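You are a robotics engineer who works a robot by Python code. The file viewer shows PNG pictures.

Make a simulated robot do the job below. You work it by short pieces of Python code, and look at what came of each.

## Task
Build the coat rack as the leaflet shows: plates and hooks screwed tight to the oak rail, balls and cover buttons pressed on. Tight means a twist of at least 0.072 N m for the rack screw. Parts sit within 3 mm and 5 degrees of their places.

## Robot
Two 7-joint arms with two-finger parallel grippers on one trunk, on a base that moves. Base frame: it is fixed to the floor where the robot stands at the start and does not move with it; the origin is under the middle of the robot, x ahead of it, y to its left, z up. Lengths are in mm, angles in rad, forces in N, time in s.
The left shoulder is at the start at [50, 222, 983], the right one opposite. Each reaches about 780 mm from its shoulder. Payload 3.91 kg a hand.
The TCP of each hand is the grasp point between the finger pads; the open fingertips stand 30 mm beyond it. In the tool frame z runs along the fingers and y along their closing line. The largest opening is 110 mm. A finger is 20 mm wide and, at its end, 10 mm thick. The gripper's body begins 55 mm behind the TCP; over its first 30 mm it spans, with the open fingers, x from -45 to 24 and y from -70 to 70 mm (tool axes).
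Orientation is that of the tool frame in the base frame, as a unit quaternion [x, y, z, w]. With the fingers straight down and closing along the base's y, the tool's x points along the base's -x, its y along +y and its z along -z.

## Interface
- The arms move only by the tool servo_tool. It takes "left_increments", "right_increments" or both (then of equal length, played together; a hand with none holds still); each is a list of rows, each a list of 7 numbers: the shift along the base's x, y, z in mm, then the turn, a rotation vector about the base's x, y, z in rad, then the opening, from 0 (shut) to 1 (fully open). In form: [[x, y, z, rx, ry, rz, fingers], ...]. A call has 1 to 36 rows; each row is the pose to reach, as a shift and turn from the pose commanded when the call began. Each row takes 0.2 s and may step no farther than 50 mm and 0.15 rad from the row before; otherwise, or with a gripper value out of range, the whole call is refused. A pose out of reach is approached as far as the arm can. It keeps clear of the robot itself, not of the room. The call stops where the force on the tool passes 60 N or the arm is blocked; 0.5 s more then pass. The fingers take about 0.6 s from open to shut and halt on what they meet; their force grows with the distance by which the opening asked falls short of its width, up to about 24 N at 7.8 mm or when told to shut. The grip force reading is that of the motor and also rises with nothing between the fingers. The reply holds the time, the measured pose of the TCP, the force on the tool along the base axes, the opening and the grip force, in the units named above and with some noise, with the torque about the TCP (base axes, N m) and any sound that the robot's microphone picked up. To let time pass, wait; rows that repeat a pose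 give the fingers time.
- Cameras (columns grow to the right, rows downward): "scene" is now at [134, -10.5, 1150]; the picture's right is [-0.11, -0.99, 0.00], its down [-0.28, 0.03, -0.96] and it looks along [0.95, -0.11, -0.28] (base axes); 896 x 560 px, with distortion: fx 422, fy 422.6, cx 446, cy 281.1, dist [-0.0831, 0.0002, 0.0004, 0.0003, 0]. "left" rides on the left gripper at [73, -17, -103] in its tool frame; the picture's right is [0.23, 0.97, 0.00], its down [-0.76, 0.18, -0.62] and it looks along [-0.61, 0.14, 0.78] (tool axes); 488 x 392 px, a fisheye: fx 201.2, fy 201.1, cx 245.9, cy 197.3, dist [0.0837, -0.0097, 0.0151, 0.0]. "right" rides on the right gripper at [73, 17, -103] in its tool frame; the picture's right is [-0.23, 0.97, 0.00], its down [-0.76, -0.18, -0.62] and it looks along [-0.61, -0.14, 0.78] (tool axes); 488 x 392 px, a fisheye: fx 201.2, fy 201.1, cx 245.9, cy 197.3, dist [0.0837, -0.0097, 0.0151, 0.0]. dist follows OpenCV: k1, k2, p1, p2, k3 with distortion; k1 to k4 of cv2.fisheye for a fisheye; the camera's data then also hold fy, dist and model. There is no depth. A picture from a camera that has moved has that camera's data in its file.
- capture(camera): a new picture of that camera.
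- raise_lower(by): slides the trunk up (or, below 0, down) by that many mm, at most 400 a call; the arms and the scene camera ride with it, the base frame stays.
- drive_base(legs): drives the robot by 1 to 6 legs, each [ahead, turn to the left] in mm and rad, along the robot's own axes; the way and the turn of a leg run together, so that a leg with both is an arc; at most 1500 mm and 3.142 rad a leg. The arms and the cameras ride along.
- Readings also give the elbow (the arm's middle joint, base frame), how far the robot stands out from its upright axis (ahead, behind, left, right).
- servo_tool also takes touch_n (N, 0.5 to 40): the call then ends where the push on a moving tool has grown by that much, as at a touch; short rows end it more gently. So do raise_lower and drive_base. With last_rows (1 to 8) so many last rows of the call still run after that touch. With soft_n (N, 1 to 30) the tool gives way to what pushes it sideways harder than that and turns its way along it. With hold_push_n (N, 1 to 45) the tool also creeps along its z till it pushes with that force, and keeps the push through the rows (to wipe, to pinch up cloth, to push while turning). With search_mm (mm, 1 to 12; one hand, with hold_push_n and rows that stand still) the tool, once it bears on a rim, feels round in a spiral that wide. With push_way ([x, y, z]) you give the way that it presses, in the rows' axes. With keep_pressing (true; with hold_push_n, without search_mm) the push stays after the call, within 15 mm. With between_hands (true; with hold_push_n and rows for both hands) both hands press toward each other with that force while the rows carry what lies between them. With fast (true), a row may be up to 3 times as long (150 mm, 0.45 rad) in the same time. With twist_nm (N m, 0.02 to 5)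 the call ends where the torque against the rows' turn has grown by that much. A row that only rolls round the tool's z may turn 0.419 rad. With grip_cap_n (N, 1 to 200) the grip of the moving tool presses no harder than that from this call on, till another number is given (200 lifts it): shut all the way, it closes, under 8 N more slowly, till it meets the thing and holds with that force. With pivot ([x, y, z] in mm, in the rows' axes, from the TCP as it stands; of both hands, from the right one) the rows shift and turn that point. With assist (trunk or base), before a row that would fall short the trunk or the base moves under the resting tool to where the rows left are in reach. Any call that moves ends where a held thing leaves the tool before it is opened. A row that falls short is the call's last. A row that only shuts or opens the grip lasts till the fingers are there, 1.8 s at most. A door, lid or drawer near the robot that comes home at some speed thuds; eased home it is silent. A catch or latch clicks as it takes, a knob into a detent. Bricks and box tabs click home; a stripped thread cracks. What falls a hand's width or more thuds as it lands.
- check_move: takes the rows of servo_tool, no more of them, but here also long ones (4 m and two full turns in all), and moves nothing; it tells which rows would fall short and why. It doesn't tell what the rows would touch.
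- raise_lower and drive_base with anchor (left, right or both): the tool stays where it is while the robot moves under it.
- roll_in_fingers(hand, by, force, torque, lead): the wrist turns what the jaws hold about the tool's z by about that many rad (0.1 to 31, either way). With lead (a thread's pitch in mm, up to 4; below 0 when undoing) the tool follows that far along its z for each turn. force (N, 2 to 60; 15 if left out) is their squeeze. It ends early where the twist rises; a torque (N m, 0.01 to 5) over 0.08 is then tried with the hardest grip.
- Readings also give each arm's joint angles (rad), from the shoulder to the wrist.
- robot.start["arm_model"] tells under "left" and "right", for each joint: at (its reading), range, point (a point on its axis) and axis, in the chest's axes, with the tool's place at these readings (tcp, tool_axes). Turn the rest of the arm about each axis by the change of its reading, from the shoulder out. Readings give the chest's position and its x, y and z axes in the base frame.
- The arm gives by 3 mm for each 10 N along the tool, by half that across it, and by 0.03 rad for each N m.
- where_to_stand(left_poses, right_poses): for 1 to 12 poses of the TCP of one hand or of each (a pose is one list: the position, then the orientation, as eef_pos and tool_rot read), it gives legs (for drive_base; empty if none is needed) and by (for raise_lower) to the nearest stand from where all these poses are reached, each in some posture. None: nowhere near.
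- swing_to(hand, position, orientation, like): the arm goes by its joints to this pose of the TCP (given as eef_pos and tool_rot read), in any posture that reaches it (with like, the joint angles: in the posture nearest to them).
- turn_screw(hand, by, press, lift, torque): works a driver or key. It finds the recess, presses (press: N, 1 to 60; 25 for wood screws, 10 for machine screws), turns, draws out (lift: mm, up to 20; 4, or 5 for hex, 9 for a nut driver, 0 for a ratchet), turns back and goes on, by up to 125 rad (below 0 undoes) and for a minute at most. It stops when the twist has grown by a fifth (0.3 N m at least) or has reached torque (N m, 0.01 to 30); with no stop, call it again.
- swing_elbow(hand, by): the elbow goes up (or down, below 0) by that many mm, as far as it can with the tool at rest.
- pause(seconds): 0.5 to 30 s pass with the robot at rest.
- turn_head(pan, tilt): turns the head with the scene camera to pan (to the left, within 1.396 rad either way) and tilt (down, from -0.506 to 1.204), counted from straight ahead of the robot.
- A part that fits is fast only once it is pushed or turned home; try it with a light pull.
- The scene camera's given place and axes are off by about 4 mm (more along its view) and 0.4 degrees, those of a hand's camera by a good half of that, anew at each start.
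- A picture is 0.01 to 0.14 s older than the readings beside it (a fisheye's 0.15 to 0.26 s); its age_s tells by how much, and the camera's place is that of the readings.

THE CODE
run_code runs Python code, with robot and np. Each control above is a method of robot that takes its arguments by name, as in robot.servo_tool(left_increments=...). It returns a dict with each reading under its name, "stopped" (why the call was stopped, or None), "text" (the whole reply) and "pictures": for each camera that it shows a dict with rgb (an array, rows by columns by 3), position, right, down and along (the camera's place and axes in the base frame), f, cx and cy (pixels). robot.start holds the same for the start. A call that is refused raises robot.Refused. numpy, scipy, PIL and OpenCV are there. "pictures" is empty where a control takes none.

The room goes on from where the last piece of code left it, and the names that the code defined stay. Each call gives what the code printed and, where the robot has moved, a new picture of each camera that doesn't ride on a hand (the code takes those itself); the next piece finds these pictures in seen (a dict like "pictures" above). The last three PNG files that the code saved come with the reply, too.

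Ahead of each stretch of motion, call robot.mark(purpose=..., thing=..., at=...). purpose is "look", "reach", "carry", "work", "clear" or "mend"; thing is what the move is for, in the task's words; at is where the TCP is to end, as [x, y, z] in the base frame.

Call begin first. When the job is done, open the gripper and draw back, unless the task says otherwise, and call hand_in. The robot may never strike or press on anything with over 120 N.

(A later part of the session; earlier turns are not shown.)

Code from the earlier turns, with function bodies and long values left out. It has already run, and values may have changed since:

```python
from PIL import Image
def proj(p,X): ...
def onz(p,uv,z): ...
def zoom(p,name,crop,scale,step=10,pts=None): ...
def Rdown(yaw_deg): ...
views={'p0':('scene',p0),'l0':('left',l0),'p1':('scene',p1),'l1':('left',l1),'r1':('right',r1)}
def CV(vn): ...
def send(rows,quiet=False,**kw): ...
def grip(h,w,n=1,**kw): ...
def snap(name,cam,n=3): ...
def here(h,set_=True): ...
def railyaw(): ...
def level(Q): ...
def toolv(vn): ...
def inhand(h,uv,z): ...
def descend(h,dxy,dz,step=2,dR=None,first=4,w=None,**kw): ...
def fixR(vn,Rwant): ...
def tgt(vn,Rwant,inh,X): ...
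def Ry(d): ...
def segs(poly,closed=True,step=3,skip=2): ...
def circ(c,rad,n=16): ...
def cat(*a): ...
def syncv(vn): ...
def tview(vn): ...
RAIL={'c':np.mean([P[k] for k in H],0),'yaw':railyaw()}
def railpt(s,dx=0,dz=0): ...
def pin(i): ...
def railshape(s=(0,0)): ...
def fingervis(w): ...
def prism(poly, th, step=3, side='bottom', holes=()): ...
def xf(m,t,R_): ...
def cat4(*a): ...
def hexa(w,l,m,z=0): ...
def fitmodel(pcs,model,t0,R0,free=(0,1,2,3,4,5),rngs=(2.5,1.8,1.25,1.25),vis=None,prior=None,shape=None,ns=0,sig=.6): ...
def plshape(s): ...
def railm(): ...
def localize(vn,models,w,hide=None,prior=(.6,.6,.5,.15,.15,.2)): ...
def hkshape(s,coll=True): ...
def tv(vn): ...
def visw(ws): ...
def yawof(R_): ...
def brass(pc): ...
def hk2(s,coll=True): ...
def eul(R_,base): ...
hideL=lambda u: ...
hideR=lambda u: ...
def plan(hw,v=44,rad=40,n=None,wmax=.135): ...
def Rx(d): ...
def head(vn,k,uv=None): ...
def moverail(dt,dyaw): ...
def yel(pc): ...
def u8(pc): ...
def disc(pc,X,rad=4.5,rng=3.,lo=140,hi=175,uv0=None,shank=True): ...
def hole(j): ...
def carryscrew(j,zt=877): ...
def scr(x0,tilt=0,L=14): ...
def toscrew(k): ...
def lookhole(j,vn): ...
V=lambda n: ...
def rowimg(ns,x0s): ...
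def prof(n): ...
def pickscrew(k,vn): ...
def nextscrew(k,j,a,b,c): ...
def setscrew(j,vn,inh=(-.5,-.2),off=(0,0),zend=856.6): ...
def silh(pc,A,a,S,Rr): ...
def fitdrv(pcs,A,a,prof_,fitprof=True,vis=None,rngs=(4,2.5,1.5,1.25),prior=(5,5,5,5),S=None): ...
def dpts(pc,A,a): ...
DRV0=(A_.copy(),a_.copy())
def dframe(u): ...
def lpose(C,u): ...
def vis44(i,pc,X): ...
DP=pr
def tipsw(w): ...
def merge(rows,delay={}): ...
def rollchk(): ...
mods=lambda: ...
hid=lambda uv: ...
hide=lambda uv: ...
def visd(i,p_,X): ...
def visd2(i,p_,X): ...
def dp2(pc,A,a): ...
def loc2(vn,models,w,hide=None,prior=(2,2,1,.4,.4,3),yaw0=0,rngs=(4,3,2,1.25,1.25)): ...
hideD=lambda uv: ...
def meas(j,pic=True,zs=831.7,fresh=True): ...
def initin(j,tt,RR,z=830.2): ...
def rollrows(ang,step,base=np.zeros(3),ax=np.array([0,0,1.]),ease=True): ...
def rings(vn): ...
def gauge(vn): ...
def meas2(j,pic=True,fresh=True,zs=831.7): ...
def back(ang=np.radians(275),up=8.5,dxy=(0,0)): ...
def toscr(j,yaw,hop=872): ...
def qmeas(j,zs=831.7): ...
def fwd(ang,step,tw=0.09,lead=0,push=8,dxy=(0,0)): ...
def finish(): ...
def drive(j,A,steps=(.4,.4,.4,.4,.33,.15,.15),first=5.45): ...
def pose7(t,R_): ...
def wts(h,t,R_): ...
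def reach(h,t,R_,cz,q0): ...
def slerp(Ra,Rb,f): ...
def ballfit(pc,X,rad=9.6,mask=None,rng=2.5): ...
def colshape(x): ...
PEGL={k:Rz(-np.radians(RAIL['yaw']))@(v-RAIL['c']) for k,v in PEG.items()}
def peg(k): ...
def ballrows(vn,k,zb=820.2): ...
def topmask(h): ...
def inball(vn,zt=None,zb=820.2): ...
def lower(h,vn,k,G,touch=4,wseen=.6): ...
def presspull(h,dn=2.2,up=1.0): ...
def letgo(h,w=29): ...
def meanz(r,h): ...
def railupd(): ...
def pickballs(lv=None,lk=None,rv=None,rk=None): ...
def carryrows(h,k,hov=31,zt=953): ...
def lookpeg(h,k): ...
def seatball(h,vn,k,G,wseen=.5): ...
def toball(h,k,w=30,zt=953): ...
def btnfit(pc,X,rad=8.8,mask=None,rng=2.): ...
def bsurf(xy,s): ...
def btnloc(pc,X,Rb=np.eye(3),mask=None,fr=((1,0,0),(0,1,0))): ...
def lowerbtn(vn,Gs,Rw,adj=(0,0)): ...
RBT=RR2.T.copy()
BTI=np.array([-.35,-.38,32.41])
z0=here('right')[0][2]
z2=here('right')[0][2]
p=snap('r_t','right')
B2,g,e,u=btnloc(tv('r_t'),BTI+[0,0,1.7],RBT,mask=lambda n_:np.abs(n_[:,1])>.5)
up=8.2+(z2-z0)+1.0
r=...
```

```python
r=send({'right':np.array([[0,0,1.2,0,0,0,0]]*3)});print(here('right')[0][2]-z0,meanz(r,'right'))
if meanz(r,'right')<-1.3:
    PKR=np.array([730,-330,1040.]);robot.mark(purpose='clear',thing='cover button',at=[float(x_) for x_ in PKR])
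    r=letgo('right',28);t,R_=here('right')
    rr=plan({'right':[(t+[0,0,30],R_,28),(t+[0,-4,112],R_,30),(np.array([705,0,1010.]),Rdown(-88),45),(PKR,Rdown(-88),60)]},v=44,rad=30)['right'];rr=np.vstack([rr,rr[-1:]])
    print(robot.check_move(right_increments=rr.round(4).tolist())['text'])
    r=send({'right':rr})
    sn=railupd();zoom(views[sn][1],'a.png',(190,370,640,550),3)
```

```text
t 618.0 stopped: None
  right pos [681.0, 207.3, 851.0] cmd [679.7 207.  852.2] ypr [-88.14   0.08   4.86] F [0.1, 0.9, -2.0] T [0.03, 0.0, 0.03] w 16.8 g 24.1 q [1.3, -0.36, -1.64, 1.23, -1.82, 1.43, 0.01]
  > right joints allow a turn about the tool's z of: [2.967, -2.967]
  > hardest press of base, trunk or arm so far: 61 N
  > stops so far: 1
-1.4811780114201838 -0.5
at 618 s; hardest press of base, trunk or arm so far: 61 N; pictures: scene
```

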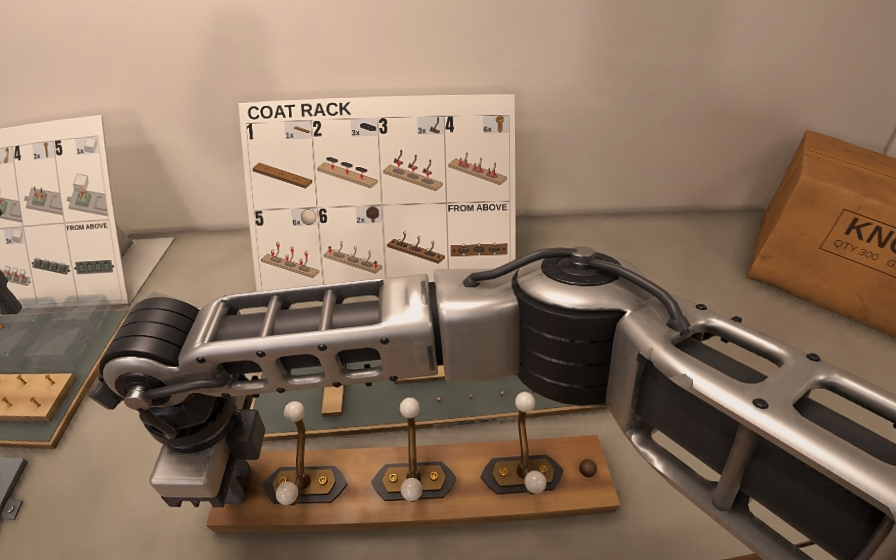

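```python
PKR=np.array([730,-330,1040.]);robot.mark(purpose='clear',thing='cover button',at=[float(x_) for x_ in PKR])
r=letgo('right',28);t,R_=here('right')
rr=plan({'right':[(t+[0,0,30],R_,28),(t+[0,-4,112],R_,30),(np.array([705,0,1010.]),Rdown(-88),45),(PKR,Rdown(-88),60)]},v=44,rad=30)['right'];rr=np.vstack([rr,rr[-1:]])
c_=robot.check_move(right_increments=rr.round(4).tolist())['text'];print(c_)
if 'every row' in c_:
    r=send({'right':rr})
    sn=railupd();zoom(views[sn][1],'a.png',(190,370,640,550),3)
    pl=snap('l_f','left');pr_=snap('r_f','right');Image.fromarray(np.hstack([pl['rgb'],pr_['rgb']])).resize((1464,588)).save('b.png')
```

```text
every row is in reach
t 623.1 stopped: None
  right pos [731.1, -330.4, 1038.6] cmd [ 730. -330. 1040.] ypr [-88.06   0.08   0.08] F [1.4, 0.1, 0.1] T [0.0, 0.05, 0.0] w 59.6 g 0.1 q [1.54, 1.29, -1.22, 2.01, -1.44, 1.87, -0.86]
  > right joints allow a turn about the tool's z of: [3.84, -2.094]
  > hardest press of base, trunk or arm so far: 61 N
  > stops so far: 1
rail moved [-0.06  0.08  0.  ] 0.05 res 0.16
at 623 s; hardest press of base, trunk or arm so far: 61 N; pictures: scene, a.png, b.png
```

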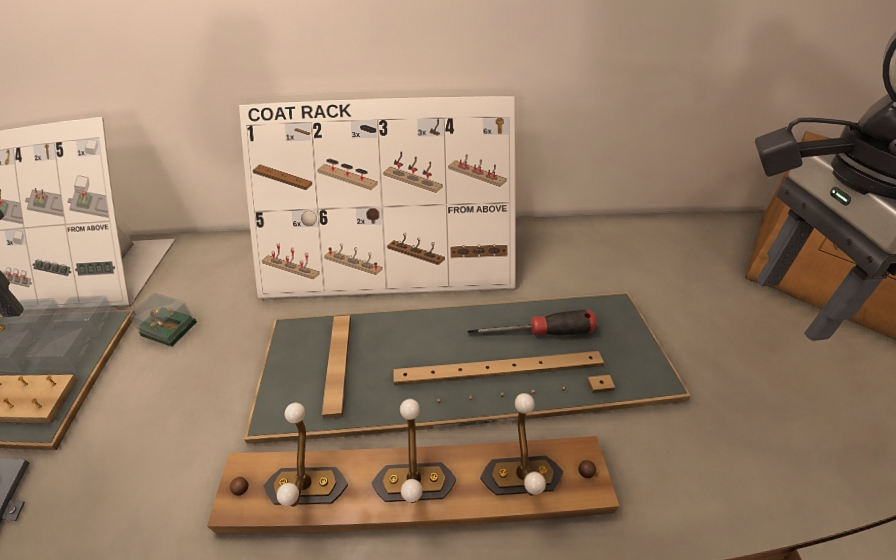

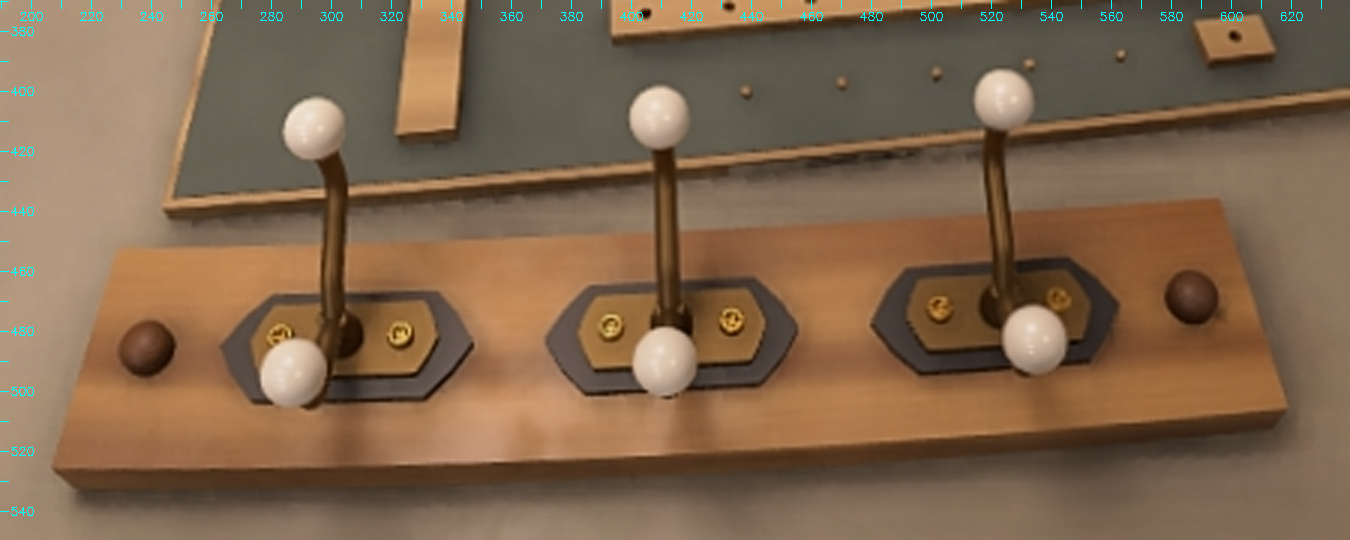

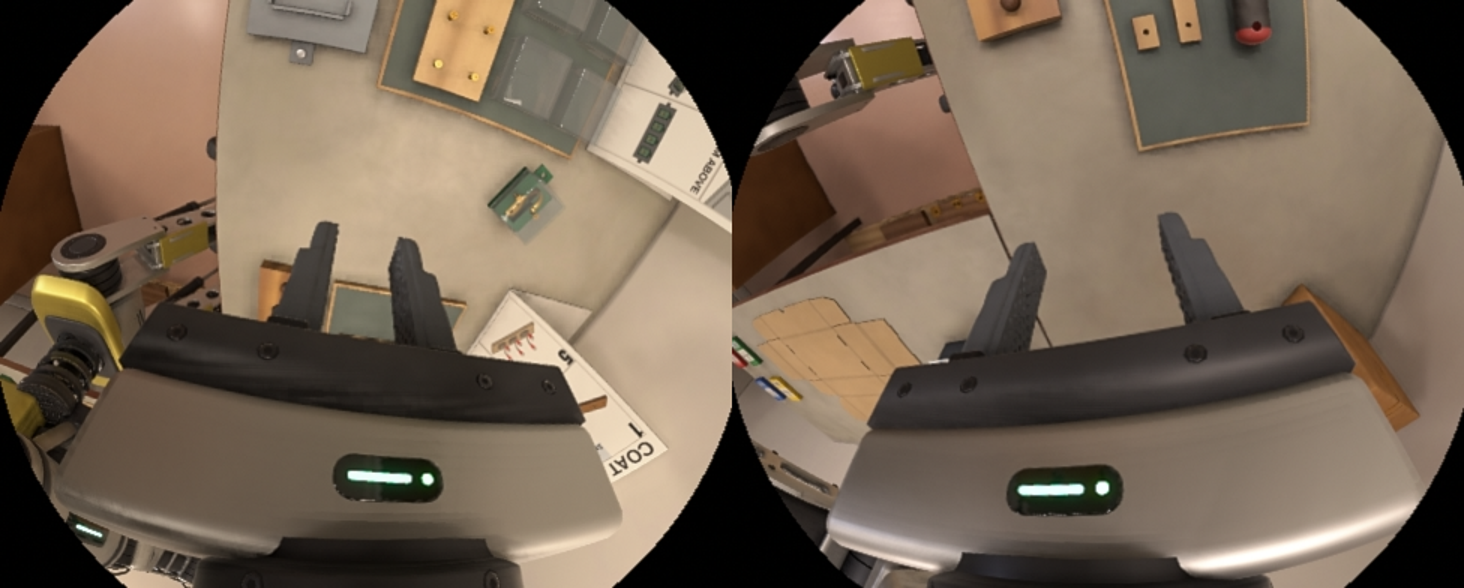

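```python
pc=CV(sn)
for k in PEGL:
    G=peg(k)+[0,0,8.7];c,rad,e=ballfit(pc,G);print(k,(onz(pc,c,G[2])-G)[:2].round(2),round(rad,2))
for s_ in(186,-186):
    G=railpt(s_)-[0,0,.6];B,g,e,u=btnloc(pc,G);print('button',s_,(B-G).round(2),round(g,2),round(e,2))
Ah,ah,_,e=fitdrv([pc,CV('r_f')],DRV0[0],DRV0[1],DP,fitprof=False,S=np.r_[np.arange(14,86,4.),np.arange(100,176,4.)],rngs=(3,2,1.5,1.25));print('driver',Ah.round(1),ah.round(3),DRV0,e)
print('rail',RAIL)
o=[]
for vn,js in(('l_b2',(0,2)),('l_b1',(0,1)),('l_b3',(0,1)),('r_b6',(4,5)),('r_t2',(4,5))):
    p_=CV(vn);row=[]
    for j in js:
        H_=hole(j)+[0,0,2];u=proj(p_,H_).astype(int);u=np.clip(u,13,370);row.append(zoom(p_,None,(u[0]-12,u[1]-12,u[0]+12,u[1]+12),12,step=100))
    o.append(np.vstack(row))
Image.fromarray(np.hstack(o)).save('a.png')
```

```text
T0 [-0.14 -0.18] 9.82
S0 [0.42 0.15] 9.82
T1 [0.01 0.33] 9.81
S1 [0.2  0.17] 9.77
T2 [0.19 0.29] 9.71
S2 [-0.02  0.22] 9.82
button 186 [ 0.33 -0.33  0.  ] 0.1 0.06
button -186 [ 0.45 -0.18  0.  ] 0.11 0.06
driver [892.8 -48.5 815.4] [ 0.01 -1.    0.07] (array([893.02, -48.42, 817.03]), array([ 0.02, -1.  ,  0.07])) 0.2708107679960094
rail {'c': array([680.03,  22.69, 819.13]), 'yaw': np.float64(0.42848346576779783)}
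at 623 s; hardest press of base, trunk or arm so far: 61 N; pictures: a.png
```

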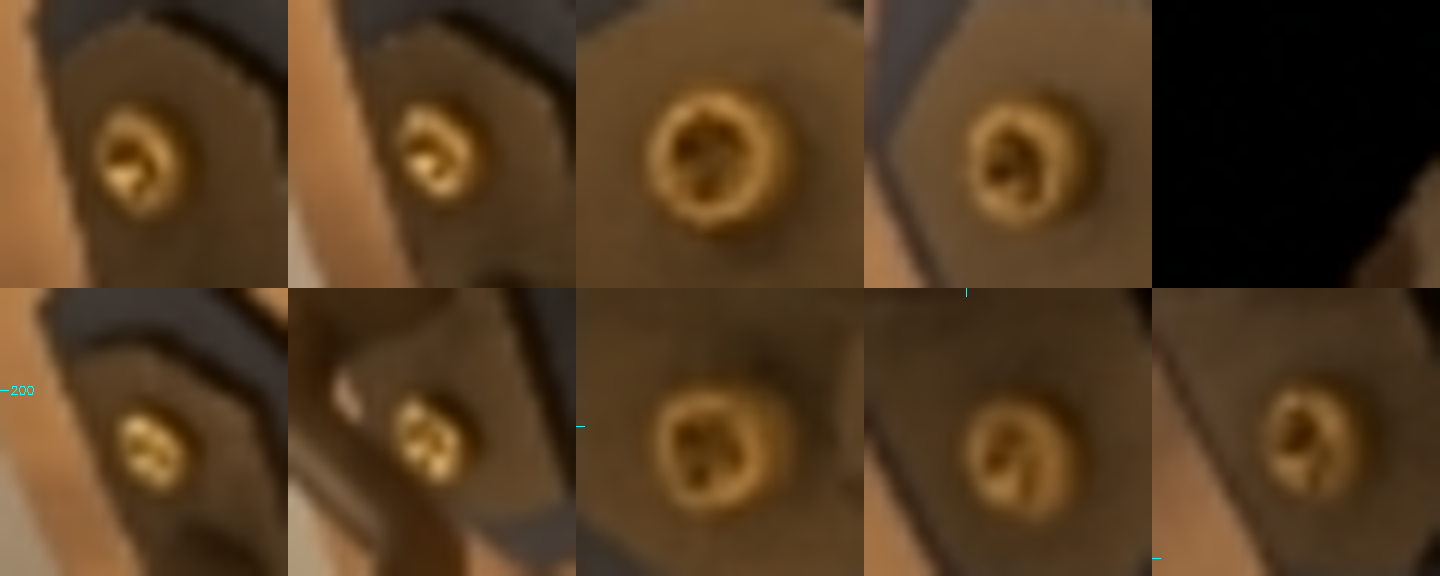

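Request:
hand_in()

```text
Handed in.
```

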